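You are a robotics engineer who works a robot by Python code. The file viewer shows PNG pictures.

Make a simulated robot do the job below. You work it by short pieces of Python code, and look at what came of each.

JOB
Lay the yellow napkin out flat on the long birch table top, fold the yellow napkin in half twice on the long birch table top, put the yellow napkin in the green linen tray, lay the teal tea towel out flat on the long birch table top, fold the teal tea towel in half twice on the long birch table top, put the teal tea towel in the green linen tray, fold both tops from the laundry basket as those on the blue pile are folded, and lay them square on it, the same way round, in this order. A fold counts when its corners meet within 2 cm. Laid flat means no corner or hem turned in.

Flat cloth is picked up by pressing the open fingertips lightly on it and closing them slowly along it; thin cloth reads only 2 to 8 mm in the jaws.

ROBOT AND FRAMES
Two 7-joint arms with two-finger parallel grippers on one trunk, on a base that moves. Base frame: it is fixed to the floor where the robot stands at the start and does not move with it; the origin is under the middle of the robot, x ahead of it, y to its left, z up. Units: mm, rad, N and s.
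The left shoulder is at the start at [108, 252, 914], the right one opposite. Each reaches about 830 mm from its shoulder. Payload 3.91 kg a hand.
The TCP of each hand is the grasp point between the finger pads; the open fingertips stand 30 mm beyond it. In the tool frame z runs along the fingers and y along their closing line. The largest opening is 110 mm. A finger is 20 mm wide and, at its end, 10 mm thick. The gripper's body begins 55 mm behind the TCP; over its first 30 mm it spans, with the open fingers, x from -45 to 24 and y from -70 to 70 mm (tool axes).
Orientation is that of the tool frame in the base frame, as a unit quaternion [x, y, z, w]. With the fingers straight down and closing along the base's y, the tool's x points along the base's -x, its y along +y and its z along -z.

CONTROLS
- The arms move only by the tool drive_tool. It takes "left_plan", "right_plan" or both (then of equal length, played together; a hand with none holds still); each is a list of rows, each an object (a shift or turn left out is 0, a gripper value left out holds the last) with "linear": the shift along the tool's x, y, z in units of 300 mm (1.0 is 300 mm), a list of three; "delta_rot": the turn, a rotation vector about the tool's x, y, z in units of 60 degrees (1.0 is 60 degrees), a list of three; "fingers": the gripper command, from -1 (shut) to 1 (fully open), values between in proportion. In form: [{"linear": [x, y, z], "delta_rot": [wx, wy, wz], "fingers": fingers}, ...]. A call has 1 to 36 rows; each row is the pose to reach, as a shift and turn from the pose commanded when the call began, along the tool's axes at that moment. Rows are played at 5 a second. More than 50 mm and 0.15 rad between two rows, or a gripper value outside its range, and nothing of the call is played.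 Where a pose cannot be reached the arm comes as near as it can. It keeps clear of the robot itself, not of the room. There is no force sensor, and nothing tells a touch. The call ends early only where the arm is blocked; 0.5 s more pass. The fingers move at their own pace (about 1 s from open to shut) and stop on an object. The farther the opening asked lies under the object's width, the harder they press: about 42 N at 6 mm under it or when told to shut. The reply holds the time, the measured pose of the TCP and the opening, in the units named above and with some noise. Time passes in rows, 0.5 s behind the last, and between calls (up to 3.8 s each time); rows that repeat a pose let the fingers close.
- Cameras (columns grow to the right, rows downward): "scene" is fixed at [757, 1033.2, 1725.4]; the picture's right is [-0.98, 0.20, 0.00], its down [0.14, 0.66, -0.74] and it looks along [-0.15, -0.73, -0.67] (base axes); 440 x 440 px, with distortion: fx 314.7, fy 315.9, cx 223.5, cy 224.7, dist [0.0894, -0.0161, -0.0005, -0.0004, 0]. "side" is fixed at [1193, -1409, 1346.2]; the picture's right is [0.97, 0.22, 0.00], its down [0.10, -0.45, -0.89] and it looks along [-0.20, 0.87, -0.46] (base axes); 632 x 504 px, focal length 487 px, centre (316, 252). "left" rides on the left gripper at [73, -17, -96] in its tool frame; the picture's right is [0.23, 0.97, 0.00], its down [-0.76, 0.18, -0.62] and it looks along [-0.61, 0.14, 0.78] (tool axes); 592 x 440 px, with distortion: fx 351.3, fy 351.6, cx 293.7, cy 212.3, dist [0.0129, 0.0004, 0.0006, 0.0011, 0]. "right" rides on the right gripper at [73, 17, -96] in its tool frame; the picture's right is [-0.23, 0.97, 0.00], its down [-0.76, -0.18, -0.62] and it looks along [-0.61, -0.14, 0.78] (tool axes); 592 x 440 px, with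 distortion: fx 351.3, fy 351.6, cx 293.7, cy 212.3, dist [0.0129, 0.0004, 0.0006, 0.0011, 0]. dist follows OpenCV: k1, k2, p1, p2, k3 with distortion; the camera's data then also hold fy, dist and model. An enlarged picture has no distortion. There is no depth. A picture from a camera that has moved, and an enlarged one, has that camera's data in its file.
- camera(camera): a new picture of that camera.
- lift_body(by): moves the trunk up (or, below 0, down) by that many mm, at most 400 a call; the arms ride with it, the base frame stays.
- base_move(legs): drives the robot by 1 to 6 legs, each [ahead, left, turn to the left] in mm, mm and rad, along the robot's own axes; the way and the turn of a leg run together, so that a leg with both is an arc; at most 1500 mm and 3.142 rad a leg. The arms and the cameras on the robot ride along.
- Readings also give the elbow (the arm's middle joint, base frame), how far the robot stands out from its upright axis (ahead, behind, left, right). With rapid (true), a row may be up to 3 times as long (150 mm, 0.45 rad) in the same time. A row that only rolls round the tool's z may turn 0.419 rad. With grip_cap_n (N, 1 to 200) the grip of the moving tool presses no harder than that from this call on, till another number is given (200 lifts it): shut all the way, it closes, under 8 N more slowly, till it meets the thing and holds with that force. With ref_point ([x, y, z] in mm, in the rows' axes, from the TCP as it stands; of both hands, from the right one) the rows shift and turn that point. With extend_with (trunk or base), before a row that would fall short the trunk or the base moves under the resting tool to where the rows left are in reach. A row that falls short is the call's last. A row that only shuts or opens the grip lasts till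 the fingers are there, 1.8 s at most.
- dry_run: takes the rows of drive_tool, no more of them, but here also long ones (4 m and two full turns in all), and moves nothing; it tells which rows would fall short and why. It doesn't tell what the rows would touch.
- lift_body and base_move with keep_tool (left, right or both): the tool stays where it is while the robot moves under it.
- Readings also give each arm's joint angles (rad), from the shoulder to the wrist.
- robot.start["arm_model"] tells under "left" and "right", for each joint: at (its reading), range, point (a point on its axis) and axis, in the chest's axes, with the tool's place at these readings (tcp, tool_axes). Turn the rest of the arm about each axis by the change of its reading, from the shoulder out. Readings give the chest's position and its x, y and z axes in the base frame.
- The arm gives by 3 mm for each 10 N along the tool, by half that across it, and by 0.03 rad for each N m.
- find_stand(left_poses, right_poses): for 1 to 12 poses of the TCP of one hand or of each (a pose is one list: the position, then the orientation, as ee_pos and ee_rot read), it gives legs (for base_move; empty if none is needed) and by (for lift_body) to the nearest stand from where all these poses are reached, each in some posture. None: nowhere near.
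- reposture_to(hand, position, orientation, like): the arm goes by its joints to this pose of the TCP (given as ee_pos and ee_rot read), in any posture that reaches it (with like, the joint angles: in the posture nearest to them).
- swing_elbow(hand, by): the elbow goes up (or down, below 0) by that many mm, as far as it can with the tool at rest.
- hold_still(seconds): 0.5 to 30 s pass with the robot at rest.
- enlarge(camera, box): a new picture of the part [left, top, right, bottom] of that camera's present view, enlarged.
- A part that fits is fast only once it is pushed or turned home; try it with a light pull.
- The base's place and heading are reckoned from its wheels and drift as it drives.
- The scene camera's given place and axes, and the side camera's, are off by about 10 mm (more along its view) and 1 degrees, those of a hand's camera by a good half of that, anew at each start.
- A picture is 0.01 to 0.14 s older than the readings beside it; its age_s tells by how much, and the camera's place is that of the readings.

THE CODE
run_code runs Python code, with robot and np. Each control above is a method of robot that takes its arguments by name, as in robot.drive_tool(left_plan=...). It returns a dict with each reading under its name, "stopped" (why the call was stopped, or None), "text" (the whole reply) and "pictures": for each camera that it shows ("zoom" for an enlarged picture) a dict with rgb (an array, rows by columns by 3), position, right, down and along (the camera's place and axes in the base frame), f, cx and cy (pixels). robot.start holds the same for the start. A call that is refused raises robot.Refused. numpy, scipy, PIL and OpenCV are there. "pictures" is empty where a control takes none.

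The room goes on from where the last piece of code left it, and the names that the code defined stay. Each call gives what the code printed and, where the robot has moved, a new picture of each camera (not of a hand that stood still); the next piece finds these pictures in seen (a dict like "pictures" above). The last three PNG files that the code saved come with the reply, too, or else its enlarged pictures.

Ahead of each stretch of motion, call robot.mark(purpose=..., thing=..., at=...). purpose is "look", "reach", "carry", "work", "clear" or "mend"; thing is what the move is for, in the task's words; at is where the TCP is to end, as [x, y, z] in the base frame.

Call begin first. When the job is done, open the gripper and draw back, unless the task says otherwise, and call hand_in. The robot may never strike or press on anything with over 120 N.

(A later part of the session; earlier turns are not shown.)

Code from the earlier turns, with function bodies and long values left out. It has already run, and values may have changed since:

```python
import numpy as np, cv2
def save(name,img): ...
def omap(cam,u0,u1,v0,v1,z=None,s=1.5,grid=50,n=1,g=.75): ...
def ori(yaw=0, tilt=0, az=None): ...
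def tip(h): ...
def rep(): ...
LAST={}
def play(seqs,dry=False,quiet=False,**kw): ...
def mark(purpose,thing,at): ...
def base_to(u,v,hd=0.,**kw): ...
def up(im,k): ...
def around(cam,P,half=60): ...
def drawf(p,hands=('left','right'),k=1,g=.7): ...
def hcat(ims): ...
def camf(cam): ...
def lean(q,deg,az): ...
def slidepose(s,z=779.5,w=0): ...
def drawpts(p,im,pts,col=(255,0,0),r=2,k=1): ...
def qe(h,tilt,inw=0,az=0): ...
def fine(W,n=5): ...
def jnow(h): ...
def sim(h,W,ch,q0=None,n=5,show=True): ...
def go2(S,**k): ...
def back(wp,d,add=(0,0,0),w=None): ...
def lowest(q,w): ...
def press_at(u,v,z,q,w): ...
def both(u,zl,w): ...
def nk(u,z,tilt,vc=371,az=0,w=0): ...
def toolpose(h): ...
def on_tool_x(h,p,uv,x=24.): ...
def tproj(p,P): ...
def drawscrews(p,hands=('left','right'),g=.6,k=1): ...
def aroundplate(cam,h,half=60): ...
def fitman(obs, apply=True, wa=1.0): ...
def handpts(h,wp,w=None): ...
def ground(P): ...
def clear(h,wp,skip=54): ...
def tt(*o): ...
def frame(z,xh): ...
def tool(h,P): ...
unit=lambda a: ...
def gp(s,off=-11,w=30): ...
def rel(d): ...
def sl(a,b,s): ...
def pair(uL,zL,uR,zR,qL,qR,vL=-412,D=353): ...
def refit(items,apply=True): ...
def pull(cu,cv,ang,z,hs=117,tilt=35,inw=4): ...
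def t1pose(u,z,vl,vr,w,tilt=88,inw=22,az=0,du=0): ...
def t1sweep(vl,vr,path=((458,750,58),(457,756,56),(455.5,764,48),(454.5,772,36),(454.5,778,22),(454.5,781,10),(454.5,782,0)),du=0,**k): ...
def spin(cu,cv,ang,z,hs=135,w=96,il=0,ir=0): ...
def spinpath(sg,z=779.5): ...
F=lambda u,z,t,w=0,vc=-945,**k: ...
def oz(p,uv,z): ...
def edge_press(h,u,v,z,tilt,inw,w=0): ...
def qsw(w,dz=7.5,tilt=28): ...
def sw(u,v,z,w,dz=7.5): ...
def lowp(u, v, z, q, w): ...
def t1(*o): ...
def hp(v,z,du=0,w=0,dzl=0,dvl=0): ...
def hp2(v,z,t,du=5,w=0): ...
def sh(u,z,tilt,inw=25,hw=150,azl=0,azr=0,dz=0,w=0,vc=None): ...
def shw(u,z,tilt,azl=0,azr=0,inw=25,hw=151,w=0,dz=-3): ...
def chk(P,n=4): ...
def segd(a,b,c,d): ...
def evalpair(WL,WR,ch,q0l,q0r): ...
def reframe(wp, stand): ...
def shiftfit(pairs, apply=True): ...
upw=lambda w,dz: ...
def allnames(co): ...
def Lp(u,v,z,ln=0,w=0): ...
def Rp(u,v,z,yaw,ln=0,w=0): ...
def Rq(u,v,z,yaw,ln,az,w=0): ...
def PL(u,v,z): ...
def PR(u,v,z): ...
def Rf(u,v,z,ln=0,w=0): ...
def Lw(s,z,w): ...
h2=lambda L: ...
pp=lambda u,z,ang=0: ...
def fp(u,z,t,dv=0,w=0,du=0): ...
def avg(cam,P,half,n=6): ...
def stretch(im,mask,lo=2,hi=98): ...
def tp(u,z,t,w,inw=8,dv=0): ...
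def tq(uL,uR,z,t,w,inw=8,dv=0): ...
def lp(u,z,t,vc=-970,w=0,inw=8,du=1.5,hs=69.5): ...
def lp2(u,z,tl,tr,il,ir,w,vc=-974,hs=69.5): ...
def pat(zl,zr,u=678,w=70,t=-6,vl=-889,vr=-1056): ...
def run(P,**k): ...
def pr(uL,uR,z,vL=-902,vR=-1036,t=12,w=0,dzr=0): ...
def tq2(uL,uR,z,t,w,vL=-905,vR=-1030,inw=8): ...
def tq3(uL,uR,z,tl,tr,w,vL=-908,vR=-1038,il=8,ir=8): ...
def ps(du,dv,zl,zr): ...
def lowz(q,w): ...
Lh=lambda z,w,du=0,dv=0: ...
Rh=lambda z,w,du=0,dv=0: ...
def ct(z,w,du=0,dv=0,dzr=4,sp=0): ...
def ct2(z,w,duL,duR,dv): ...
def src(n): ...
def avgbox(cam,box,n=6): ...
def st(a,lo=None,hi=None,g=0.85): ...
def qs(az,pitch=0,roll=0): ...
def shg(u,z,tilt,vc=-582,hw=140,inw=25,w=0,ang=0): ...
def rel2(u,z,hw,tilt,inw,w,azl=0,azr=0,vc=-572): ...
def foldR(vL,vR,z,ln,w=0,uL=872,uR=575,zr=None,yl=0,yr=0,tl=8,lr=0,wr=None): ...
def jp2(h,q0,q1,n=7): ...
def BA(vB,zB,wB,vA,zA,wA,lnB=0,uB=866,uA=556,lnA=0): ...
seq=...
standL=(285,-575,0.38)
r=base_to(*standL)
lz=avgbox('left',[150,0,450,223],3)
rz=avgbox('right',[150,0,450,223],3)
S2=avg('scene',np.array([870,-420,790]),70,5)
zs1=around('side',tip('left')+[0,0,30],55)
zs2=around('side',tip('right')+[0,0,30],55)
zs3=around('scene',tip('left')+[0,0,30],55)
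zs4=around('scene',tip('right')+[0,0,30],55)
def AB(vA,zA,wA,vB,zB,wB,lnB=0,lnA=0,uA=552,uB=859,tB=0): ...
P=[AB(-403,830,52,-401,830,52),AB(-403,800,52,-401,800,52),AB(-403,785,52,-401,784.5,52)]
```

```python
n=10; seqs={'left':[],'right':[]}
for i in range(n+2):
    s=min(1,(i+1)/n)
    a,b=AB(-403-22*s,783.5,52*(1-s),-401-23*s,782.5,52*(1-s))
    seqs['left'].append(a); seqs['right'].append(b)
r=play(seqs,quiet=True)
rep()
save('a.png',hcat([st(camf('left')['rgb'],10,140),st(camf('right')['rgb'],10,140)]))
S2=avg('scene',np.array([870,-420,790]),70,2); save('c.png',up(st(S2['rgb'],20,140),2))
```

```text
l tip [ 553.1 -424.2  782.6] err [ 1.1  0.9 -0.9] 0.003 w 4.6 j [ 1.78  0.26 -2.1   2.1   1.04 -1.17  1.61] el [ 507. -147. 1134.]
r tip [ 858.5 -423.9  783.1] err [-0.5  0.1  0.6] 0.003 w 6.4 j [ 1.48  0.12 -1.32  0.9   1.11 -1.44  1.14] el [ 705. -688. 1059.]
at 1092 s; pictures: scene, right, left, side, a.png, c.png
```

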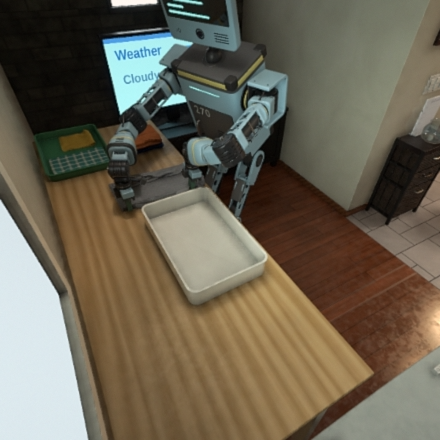

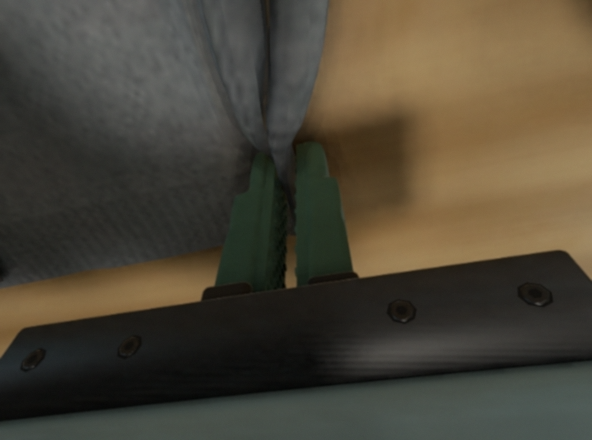

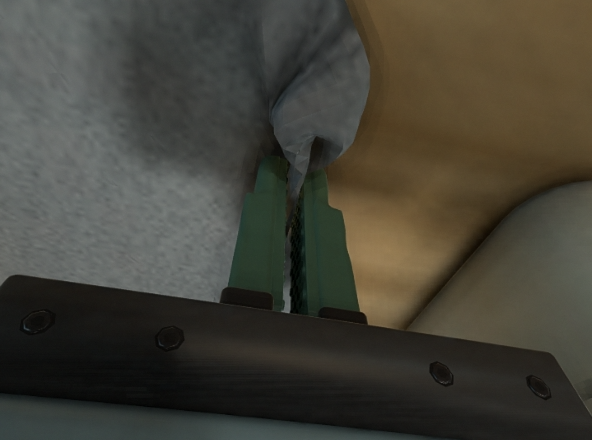

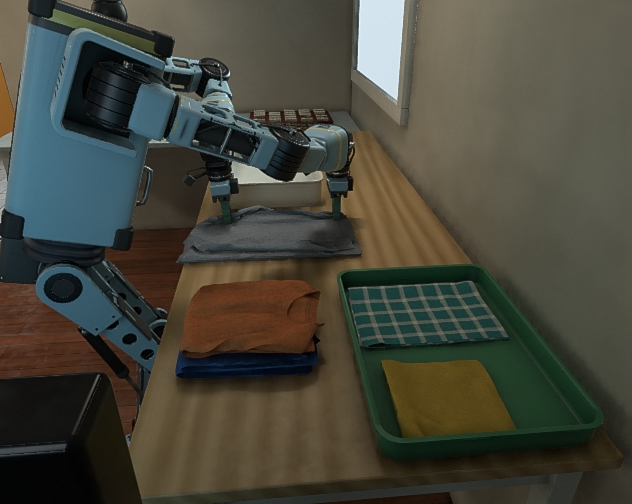

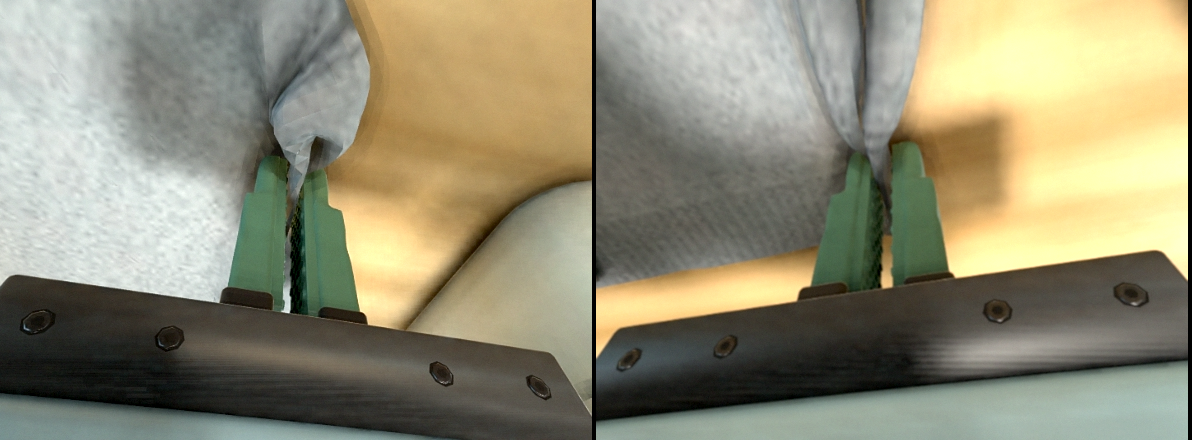

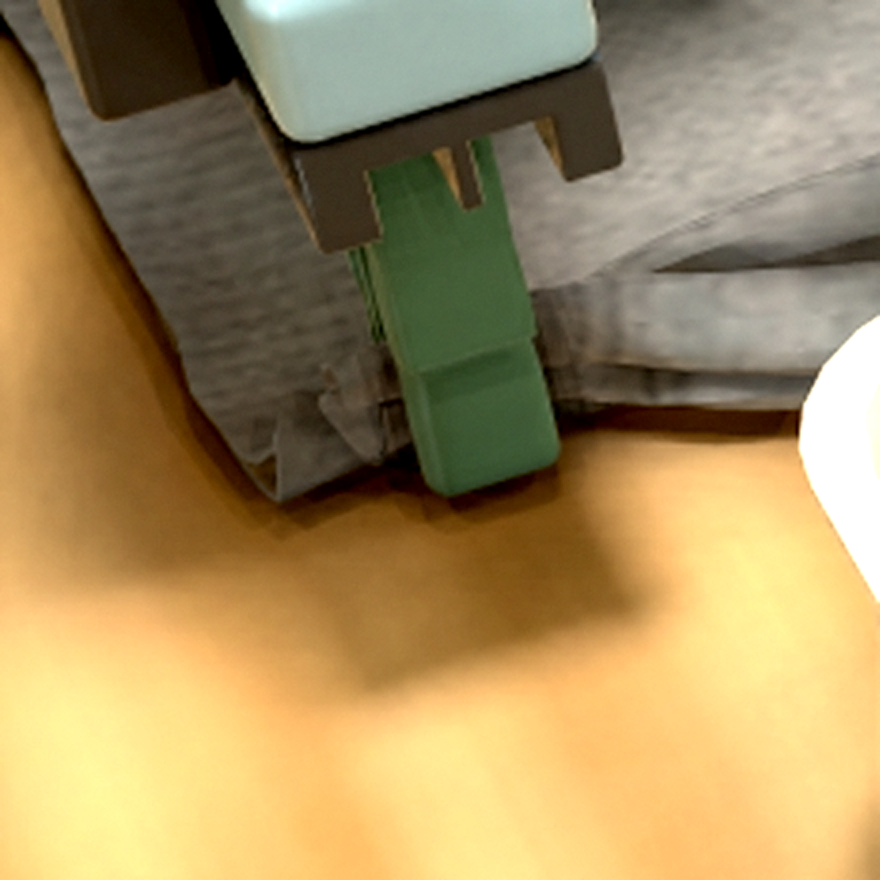

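```python
P=[AB(-440,818,0,-440,815,0,lnB=10,uA=551,uB=860),AB(-472,846,0,-470,840,0,lnB=24,uA=550,uB=861,lnA=2),AB(-500,852,0,-496,844,0,lnB=36,uA=550,uB=861,lnA=4)]
mark('work','grey top',P[-1][1][0])
run(P,v=16,vr=0.1,quiet=True)
rep()
D1=avg('side',np.array([680,-520,810]),220,2); save('c.png',up(st(D1['rgb'],20,140),2))
S1=avg('scene',np.array([680,-520,800]),250,2); save('b.png',up(st(S1['rgb'],20,170),2))
```

```text
dry 9 rows: every row is in reach
l tip [ 547.5 -500.5  850.8] err [-2.4 -0.3 -1.2] 0.006 w 4.6 j [ 1.86  0.01 -1.94  2.08  1.25 -1.37  1.74] el [ 547. -220. 1162.]
r tip [ 861.3 -495.6  844.6] err [0.2 0.4 0.6] 0.003 w 6.3 j [ 1.2   0.68 -0.99  1.54  1.35 -1.07  1.  ] el [ 691. -884. 1026.]
at 1094 s; pictures: scene, right, left, side, c.png, b.png
```

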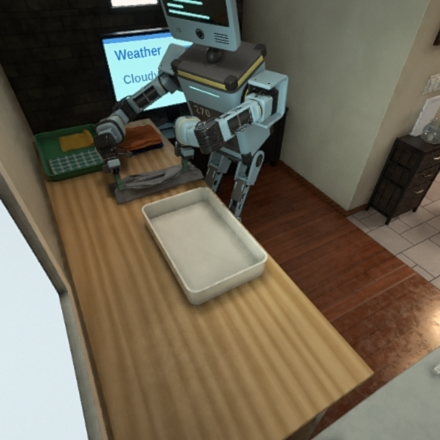

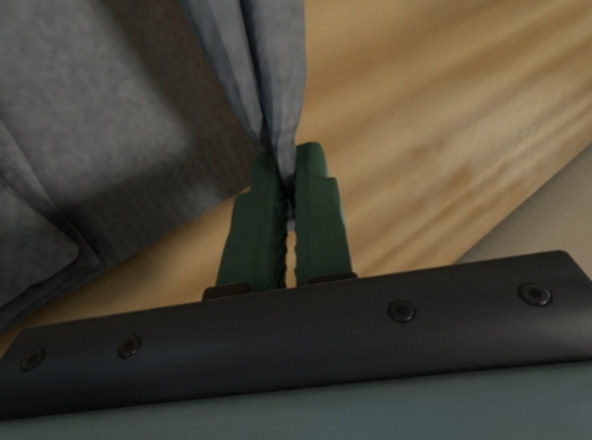

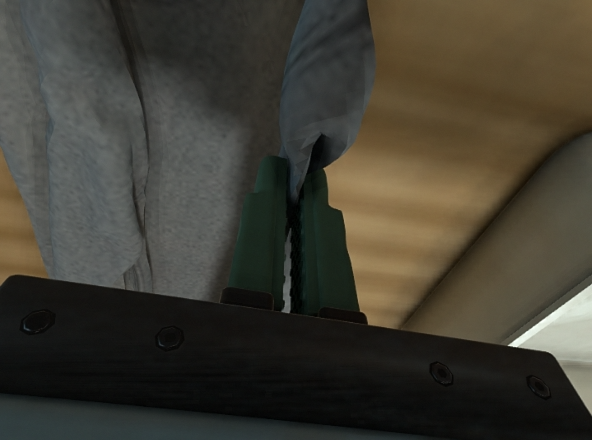

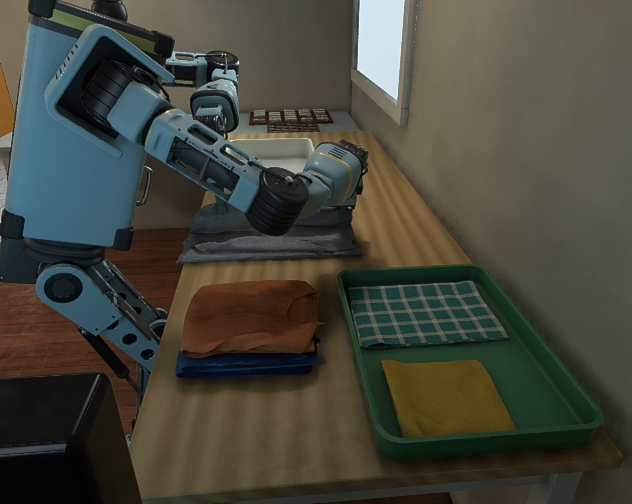

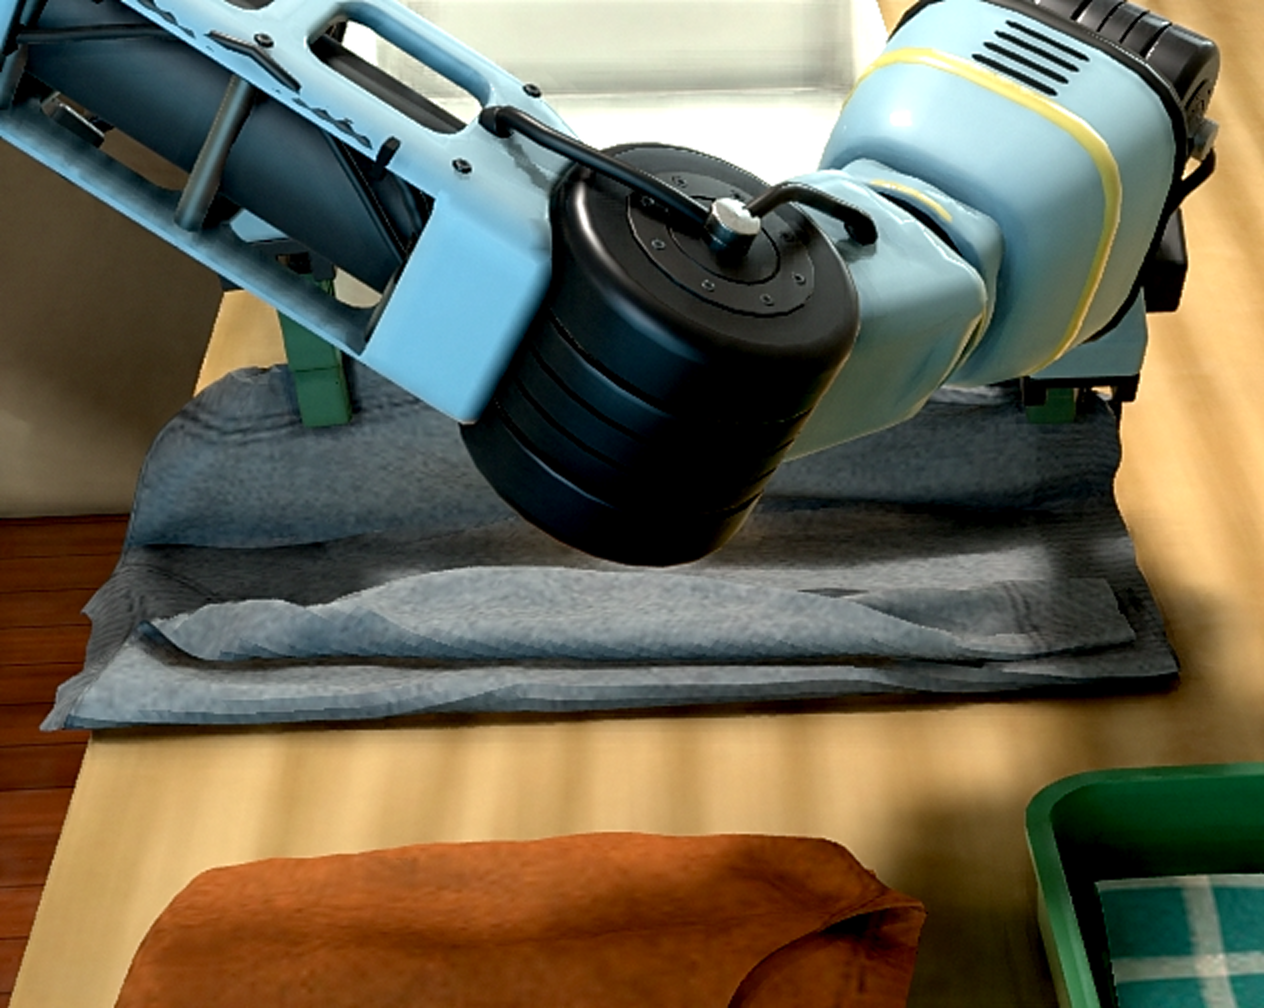

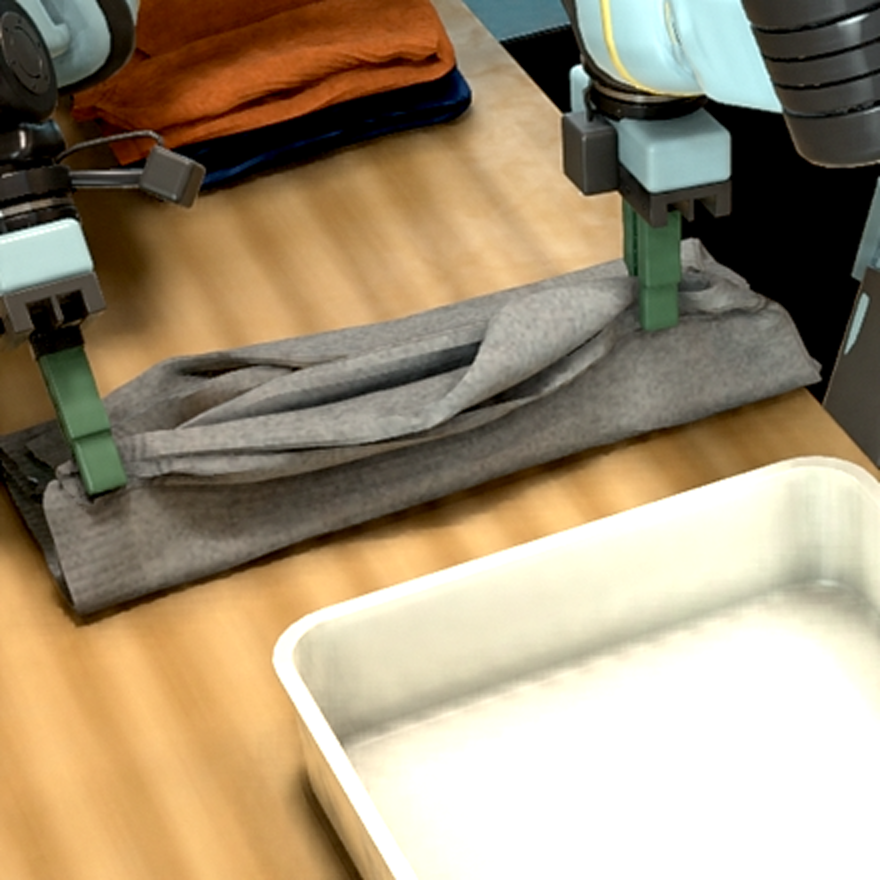

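```python
P=[AB(-506,832,0,-502,828,0,lnB=42,uA=551,uB=860,lnA=6),AB(-504,810,0,-499,808,0,lnB=44,uA=551,uB=860,lnA=8)]
mark('work','grey top',P[-1][1][0])
run(P,v=12,vr=0.1,quiet=True)
rep()
S1=avg('scene',np.array([680,-520,800]),250,2); save('b.png',up(st(S1['rgb'],20,170),2))
save('a.png',omap('scene',420,940,-720,-400,z=788,s=1.7,n=2))
```

```text
dry 5 rows: every row is in reach
l tip [ 552.3 -504.6  808.9] err [ 1.3 -0.5 -1.1] 0.006 w 4.6 j [ 1.79 -0.07 -2.02  1.97  1.2  -1.38  1.74] el [ 549. -247. 1139.]
r tip [ 860.7 -501.   806.9] err [ 0.8 -2.  -1.1] 0.004 w 6.3 j [ 1.08  0.69 -0.96  1.47  1.47 -0.9   0.8 ] el [ 673. -896. 1000.]
at 1096 s; pictures: scene, right, left, side, b.png, a.png
```

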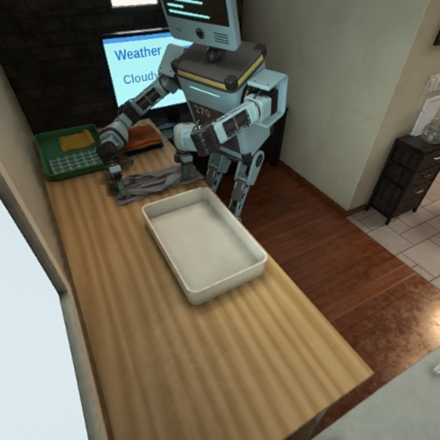

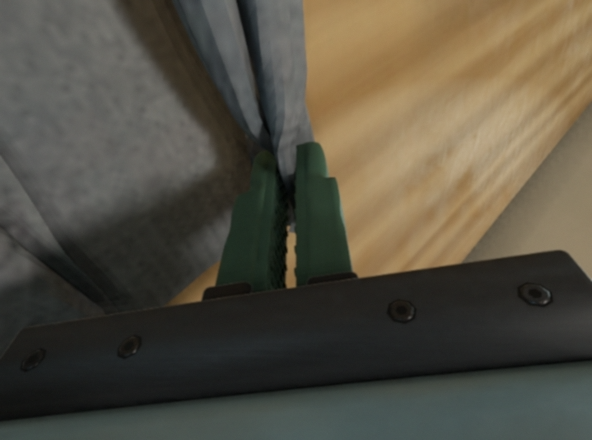

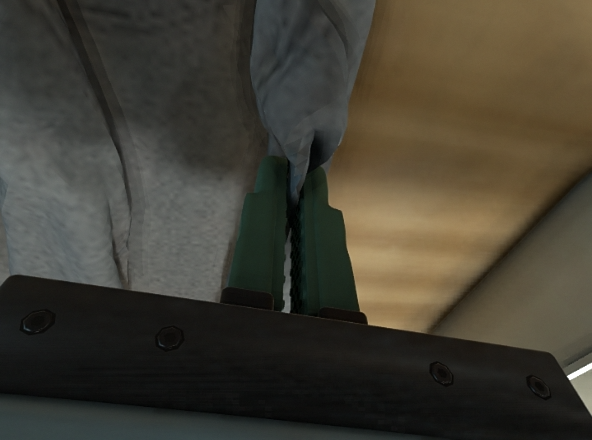

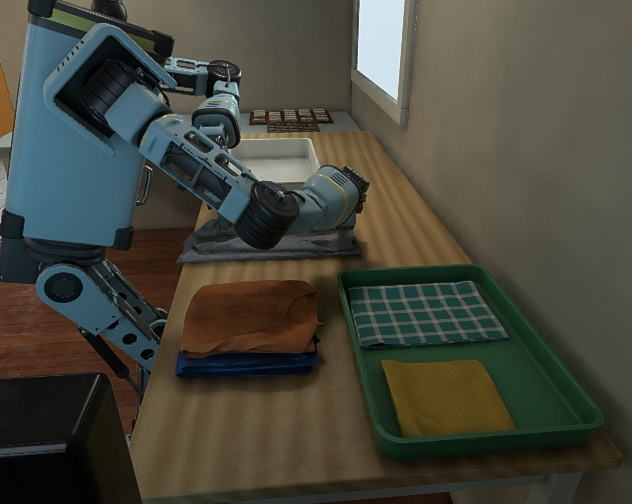

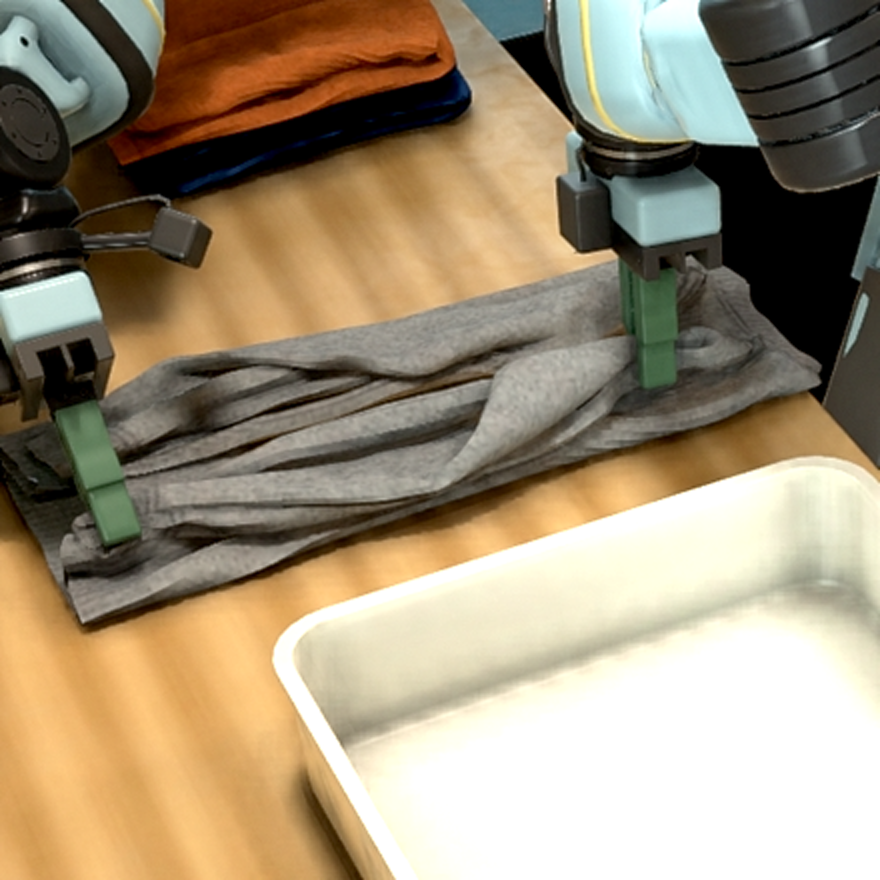

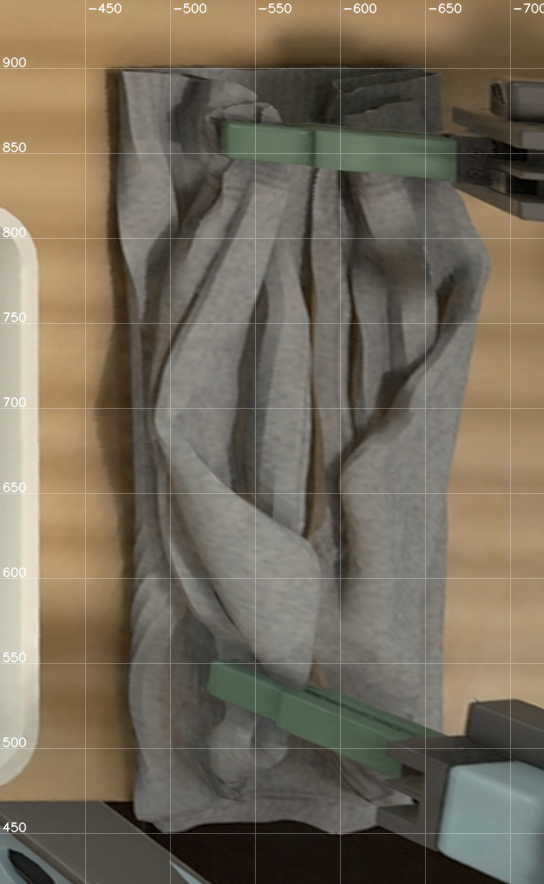

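```python
P=[AB(-508,809,16,-502,809,14,lnB=43,uA=551,uB=860,lnA=8),AB(-520,814,26,-518,820,22,lnB=40,uA=551,uB=860,lnA=6),AB(-528,840,30,-538,845,26,lnB=32,uA=551,uB=860,lnA=2),AB(-500,905,30,-580,905,30,lnB=15,uA=575,uB=835,lnA=-6)]
print(chk(P))
mark('clear','grey top',P[-1][1][0])
run(P,v=18,vr=0.12,vw=7,quiet=True)
rep()
S1=avg('scene',np.array([680,-560,800]),250,4); save('b.png',up(st(S1['rgb'],20,170),2))
D1=avg('side',np.array([680,-560,810]),220,3); save('c.png',up(st(D1['rgb'],20,140),2))
save('a.png',hcat([omap('side',420,940,-720,-400,z=795,s=1.7,n=2),omap('scene',420,940,-720,-400,z=795,s=1.7,n=2)]))
```

```text
[('left', 25.3, (49.2, array([ 539., -535.,  829.]))), ('right', 16.2, (30.1, array([ 870., -534.,  810.])))]
dry 11 rows: every row is in reach
l tip [ 577.  -498.8  904.6] err [ 2.   1.1 -0.4] 0.004 w 30.0 j [ 1.91  0.16 -1.8   2.11  1.35 -1.28  1.61] el [ 528. -178. 1184.]
r tip [ 835.8 -579.8  906.2] err [0.6 0.2 1.2] 0.005 w 30.0 j [ 1.39  0.82 -1.08  1.78  1.32 -1.47  1.24] el [ 706. -914. 1083.]
at 1098 s; pictures: scene, right, left, side, b.png, c.png, a.png
```

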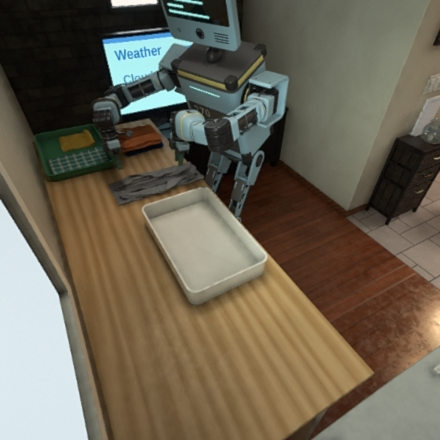

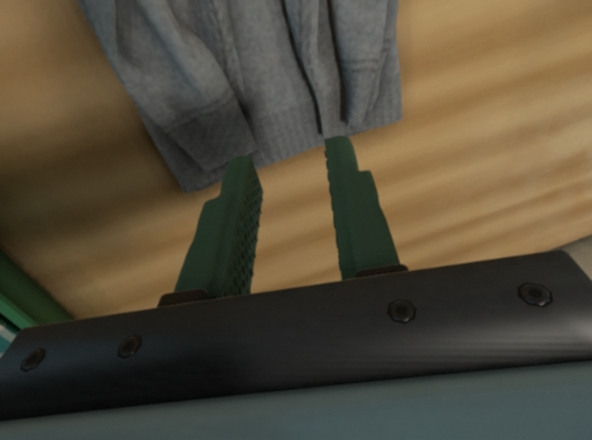

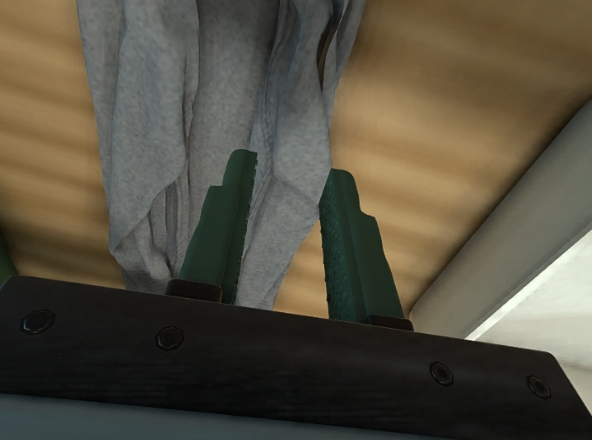

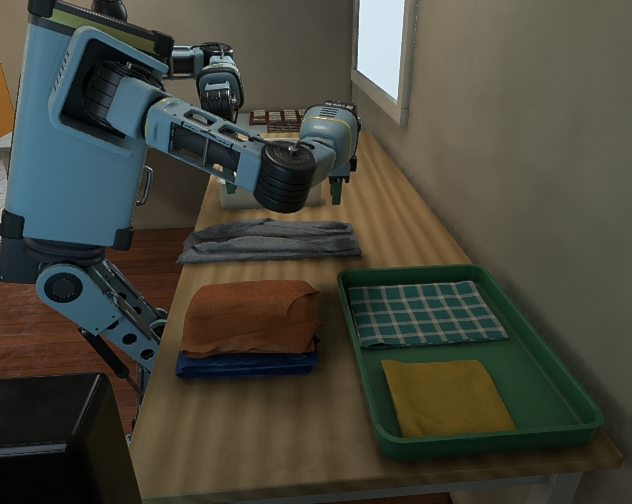

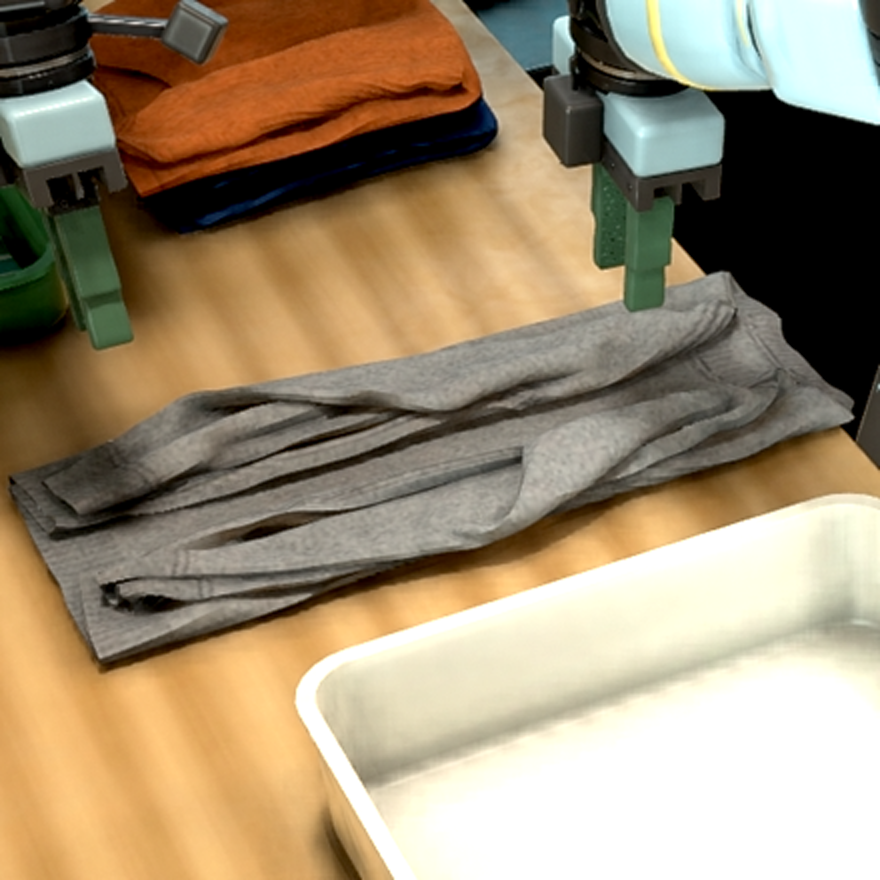

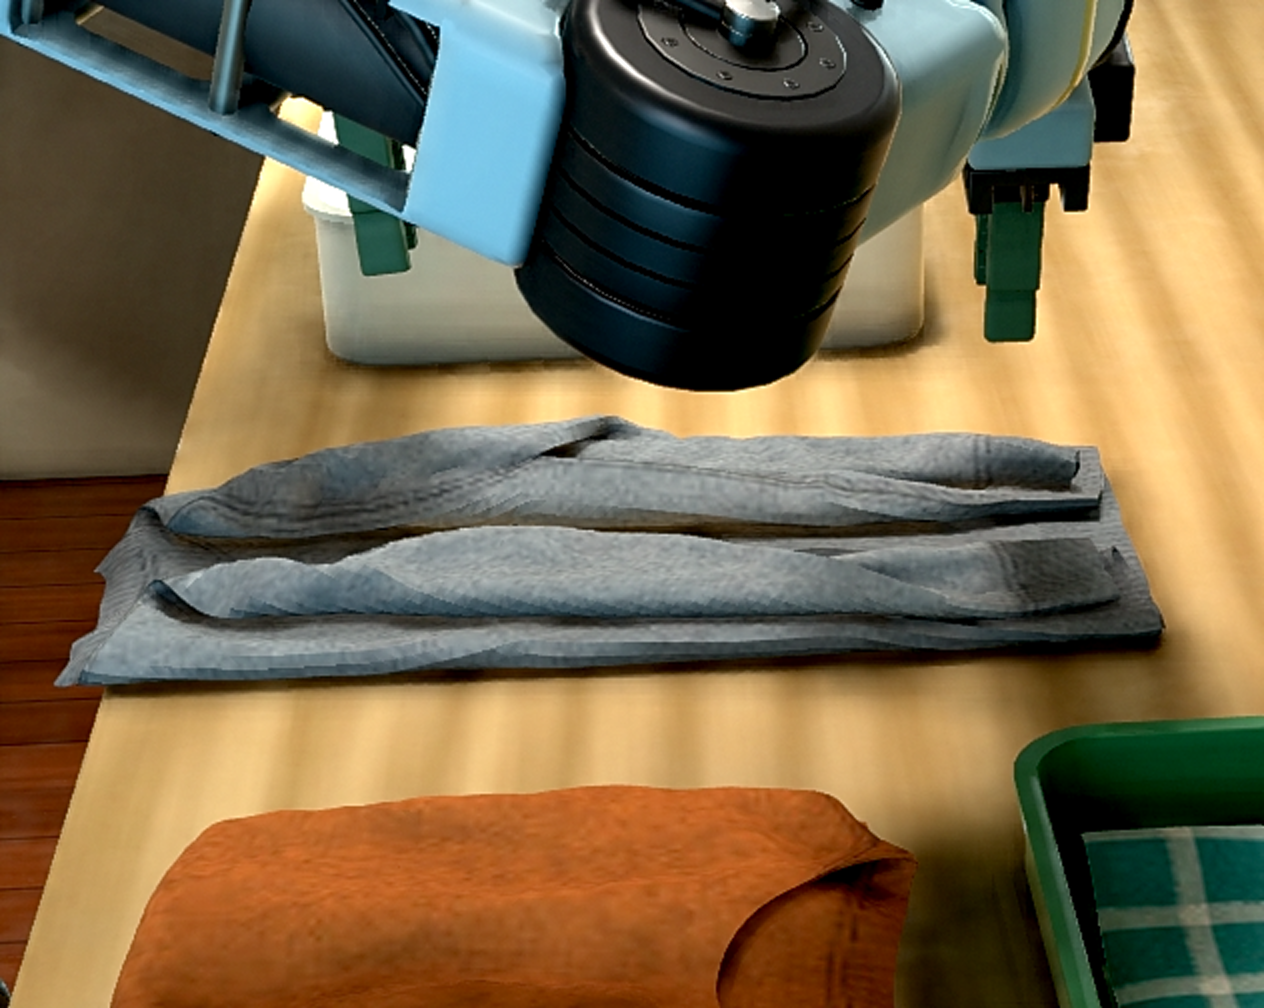

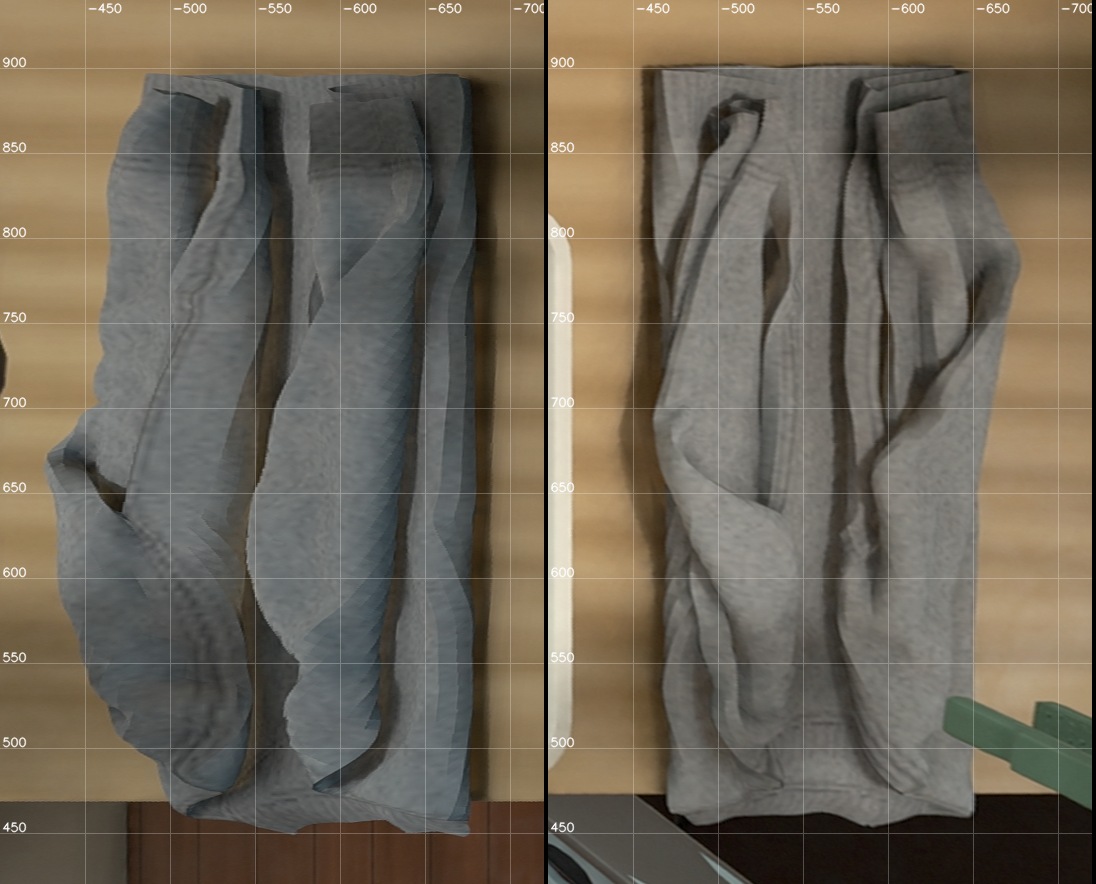

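```python
lz=avgbox('left',[40,0,450,305],3); rz=avgbox('right',[80,0,420,253],3)
save('a.png',up(st(lz['rgb'],10,130),2)); save('b.png',up(st(rz['rgb'],10,130),2))
S3=avg('scene',np.array([850,-560,800]),110,6); save('c.png',up(st(S3['rgb'],20,150),2))
```

```text
at 1098 s; pictures: a.png, b.png, c.png
```

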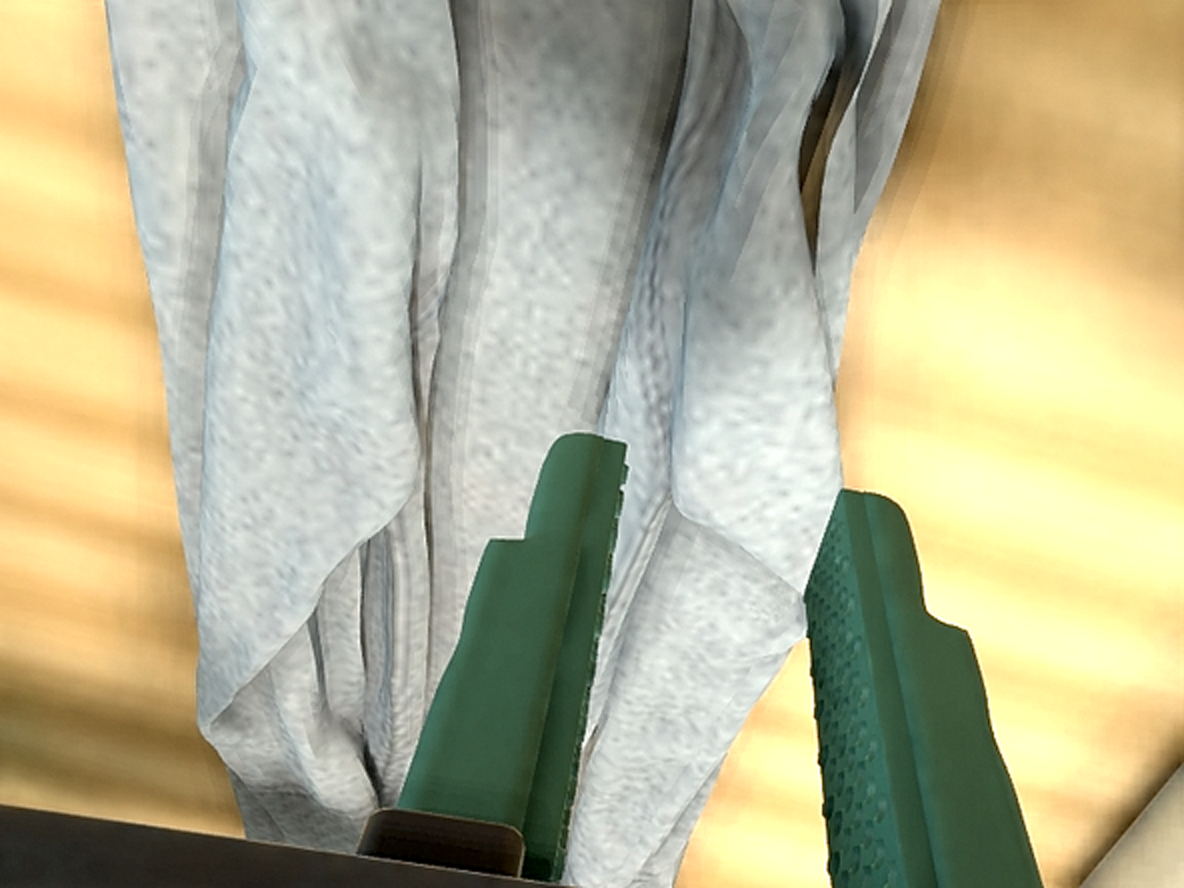

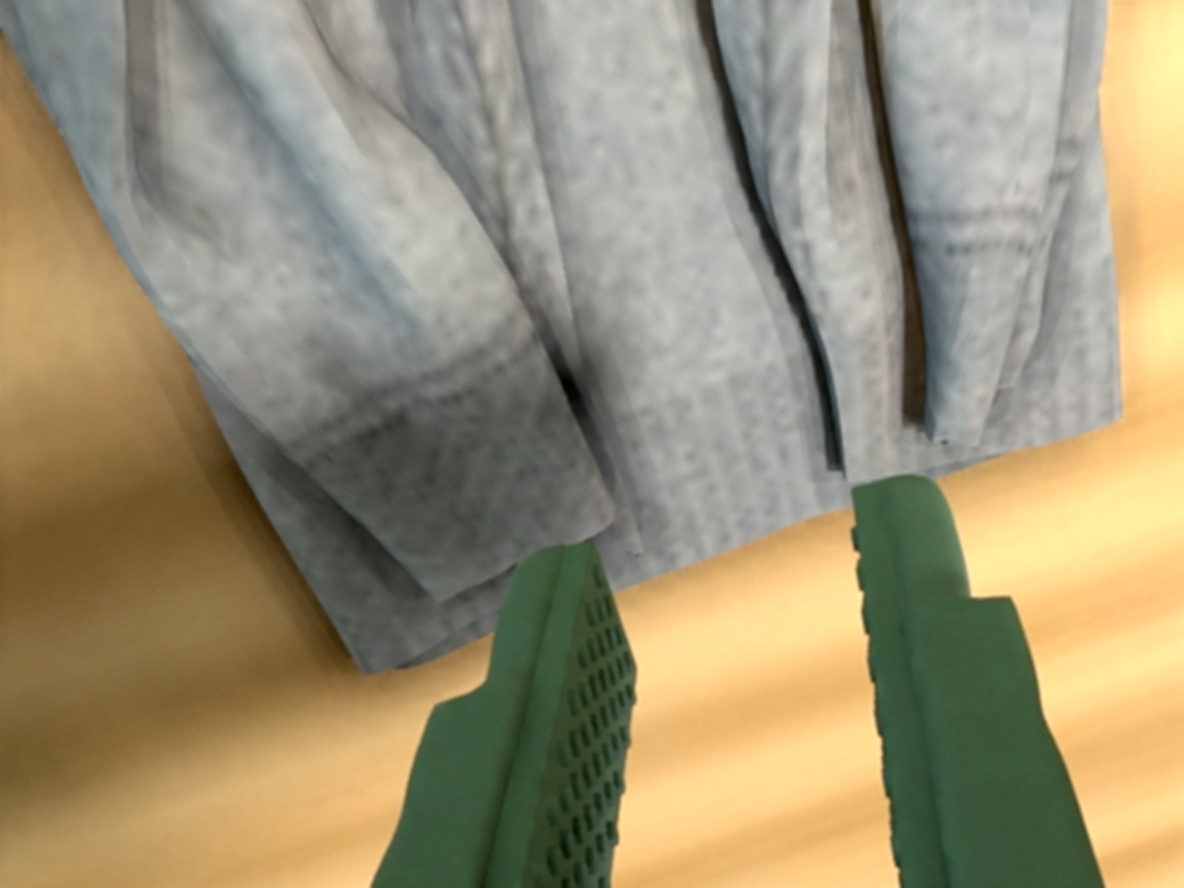

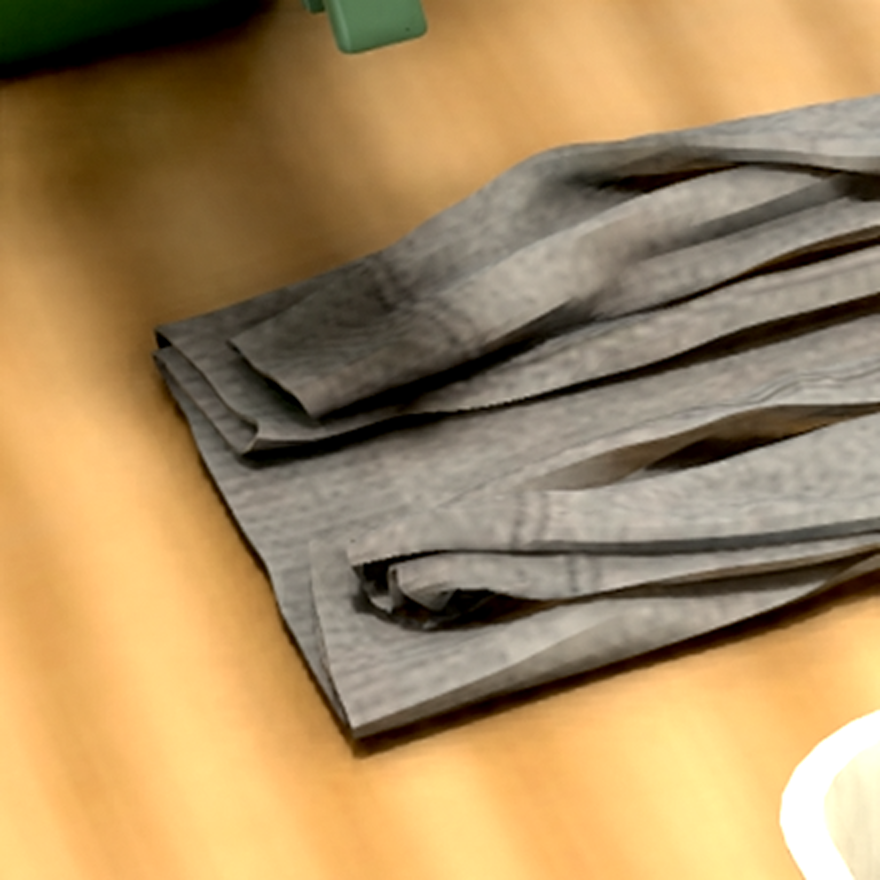

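```python
print('hem L',tt((S3,352,735),(rz,1122,418)),'hem R',tt((S3,155,330),(rz,365,673)))
print('R cuff outer',tt((S3,228,342),(rz,440,600)),'inner',tt((S3,315,417),(rz,612,520)))
print('L cuff top',tt((S3,352,560),(rz,935,440)),'seam',tt((S3,530,510),(rz,975,228)))
print('R sleeve knee',tt((S3,560,160),(rz,135,195)), tt((S3,560,160),(lz,205,725)))
print('L elbow',tt((S1,505,530),(lz,806,600)),tt((S1,505,530),(D1,612,418)),'underarm',tt((S1,523,450),(lz,673,500)),tt((S1,523,450),(D1,545,452)))
print('R crest',tt((S1,440,410),(lz,415,490)))
print('shoulder corners', tt((S1,722,272),(D1,78,680)), tt((S1,852,420),(D1,150,505)), 'R sh pt',tt((S1,735,305),(D1,160,582)), 'collar tips',tt((S1,780,318),(D1,57,685)),tt((S1,850,400),(D1,97,570)))
```

```text
hem L (array([ 897.2, -470.3,  789.2]), array([2.1, 2.1])) hem R (array([ 895.8, -652.6,  789.8]), array([2.2, 2.2]))
R cuff outer (array([ 881.8, -630. ,  795.7]), array([2.2, 2.2])) inner (array([ 873.6, -589.2,  797. ]), array([0.6, 0.6]))
L cuff top (array([ 880.5, -519.6,  801.5]), array([2., 2.])) seam (array([ 838.2, -508.5,  808.7]), array([2.4, 2.4]))
R sleeve knee (array([ 789.8, -643.7,  813.2]), array([0.6, 0.6])) (array([ 790. , -646.1,  812.1]), array([0.3, 0.3]))
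L elbow (array([ 677.9, -463.8,  799.2]), array([0.3, 0.3])) (array([ 675.8, -456.6,  805.3]), array([4.1, 4.1])) underarm (array([ 646.6, -508.8,  812.2]), array([1., 1.])) (array([ 644.4, -509.6,  813.2]), array([2.8, 2.8]))
R crest (array([ 670.3, -578. ,  805.2]), array([0.3, 0.3]))
shoulder corners (array([ 456.7, -660.3,  788.2]), array([2.1, 2.1])) (array([ 459.1, -483.8,  784.5]), array([0.8, 0.8])) R sh pt (array([ 479.2, -599.2,  802.5]), array([2.1, 2.1])) collar tips (array([ 437.9, -624. ,  768.1]), array([0.1, 0.1])) (array([ 440.5, -521.9,  770.4]), array([0.7, 0.7]))
at 1098 s; pictures: none, as the robot has not moved
```

```python
qTl=lean(lean(ori(0),14,-90),4,0); qTr=lean(lean(ori(0),14,90),4,0)
def TK(vl,zl,vr,zr,w=0): return ((np.array([676,vl,zl],float),qTl,w),(np.array([786,vr,zr],float),qTr,w))
P=[TK(-440,850,-668,860),TK(-434,797,-680,804),TK(-462,797,-655,804),TK(-486,800,-634,806),TK(-484,835,-636,840)]
print(chk(P))
mark('work','grey top',P[-2][0][0])
run(P,v=26,vw=15,quiet=True)
rep()
S1=avg('scene',np.array([680,-560,800]),250,4); save('b.png',up(st(S1['rgb'],20,170),2))
D1=avg('side',np.array([680,-560,810]),220,3); save('c.png',up(st(D1['rgb'],20,140),2))
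```

```text
[('left', 13.6, (36.3, array([ 665., -412.,  817.]))), ('right', 20.6, (43.3, array([ 775., -702.,  824.])))]
dry 12 rows: every row is in reach
l tip [ 674.9 -483.   835.3] err [-1.2  0.9  0.3] 0.006 w 0.3 j [ 1.75  0.19 -1.82  1.71  1.39 -1.06  1.16] el [ 519. -169. 1134.]
r tip [ 786.6 -635.6  839.6] err [ 0.5  0.3 -0.4] 0.004 w 0.0 j [ 1.16  1.01 -1.09  2.02  1.14 -1.31  1.3 ] el [ 667. -982. 1068.]
at 1101 s; pictures: scene, right, left, side, b.png, c.png
```

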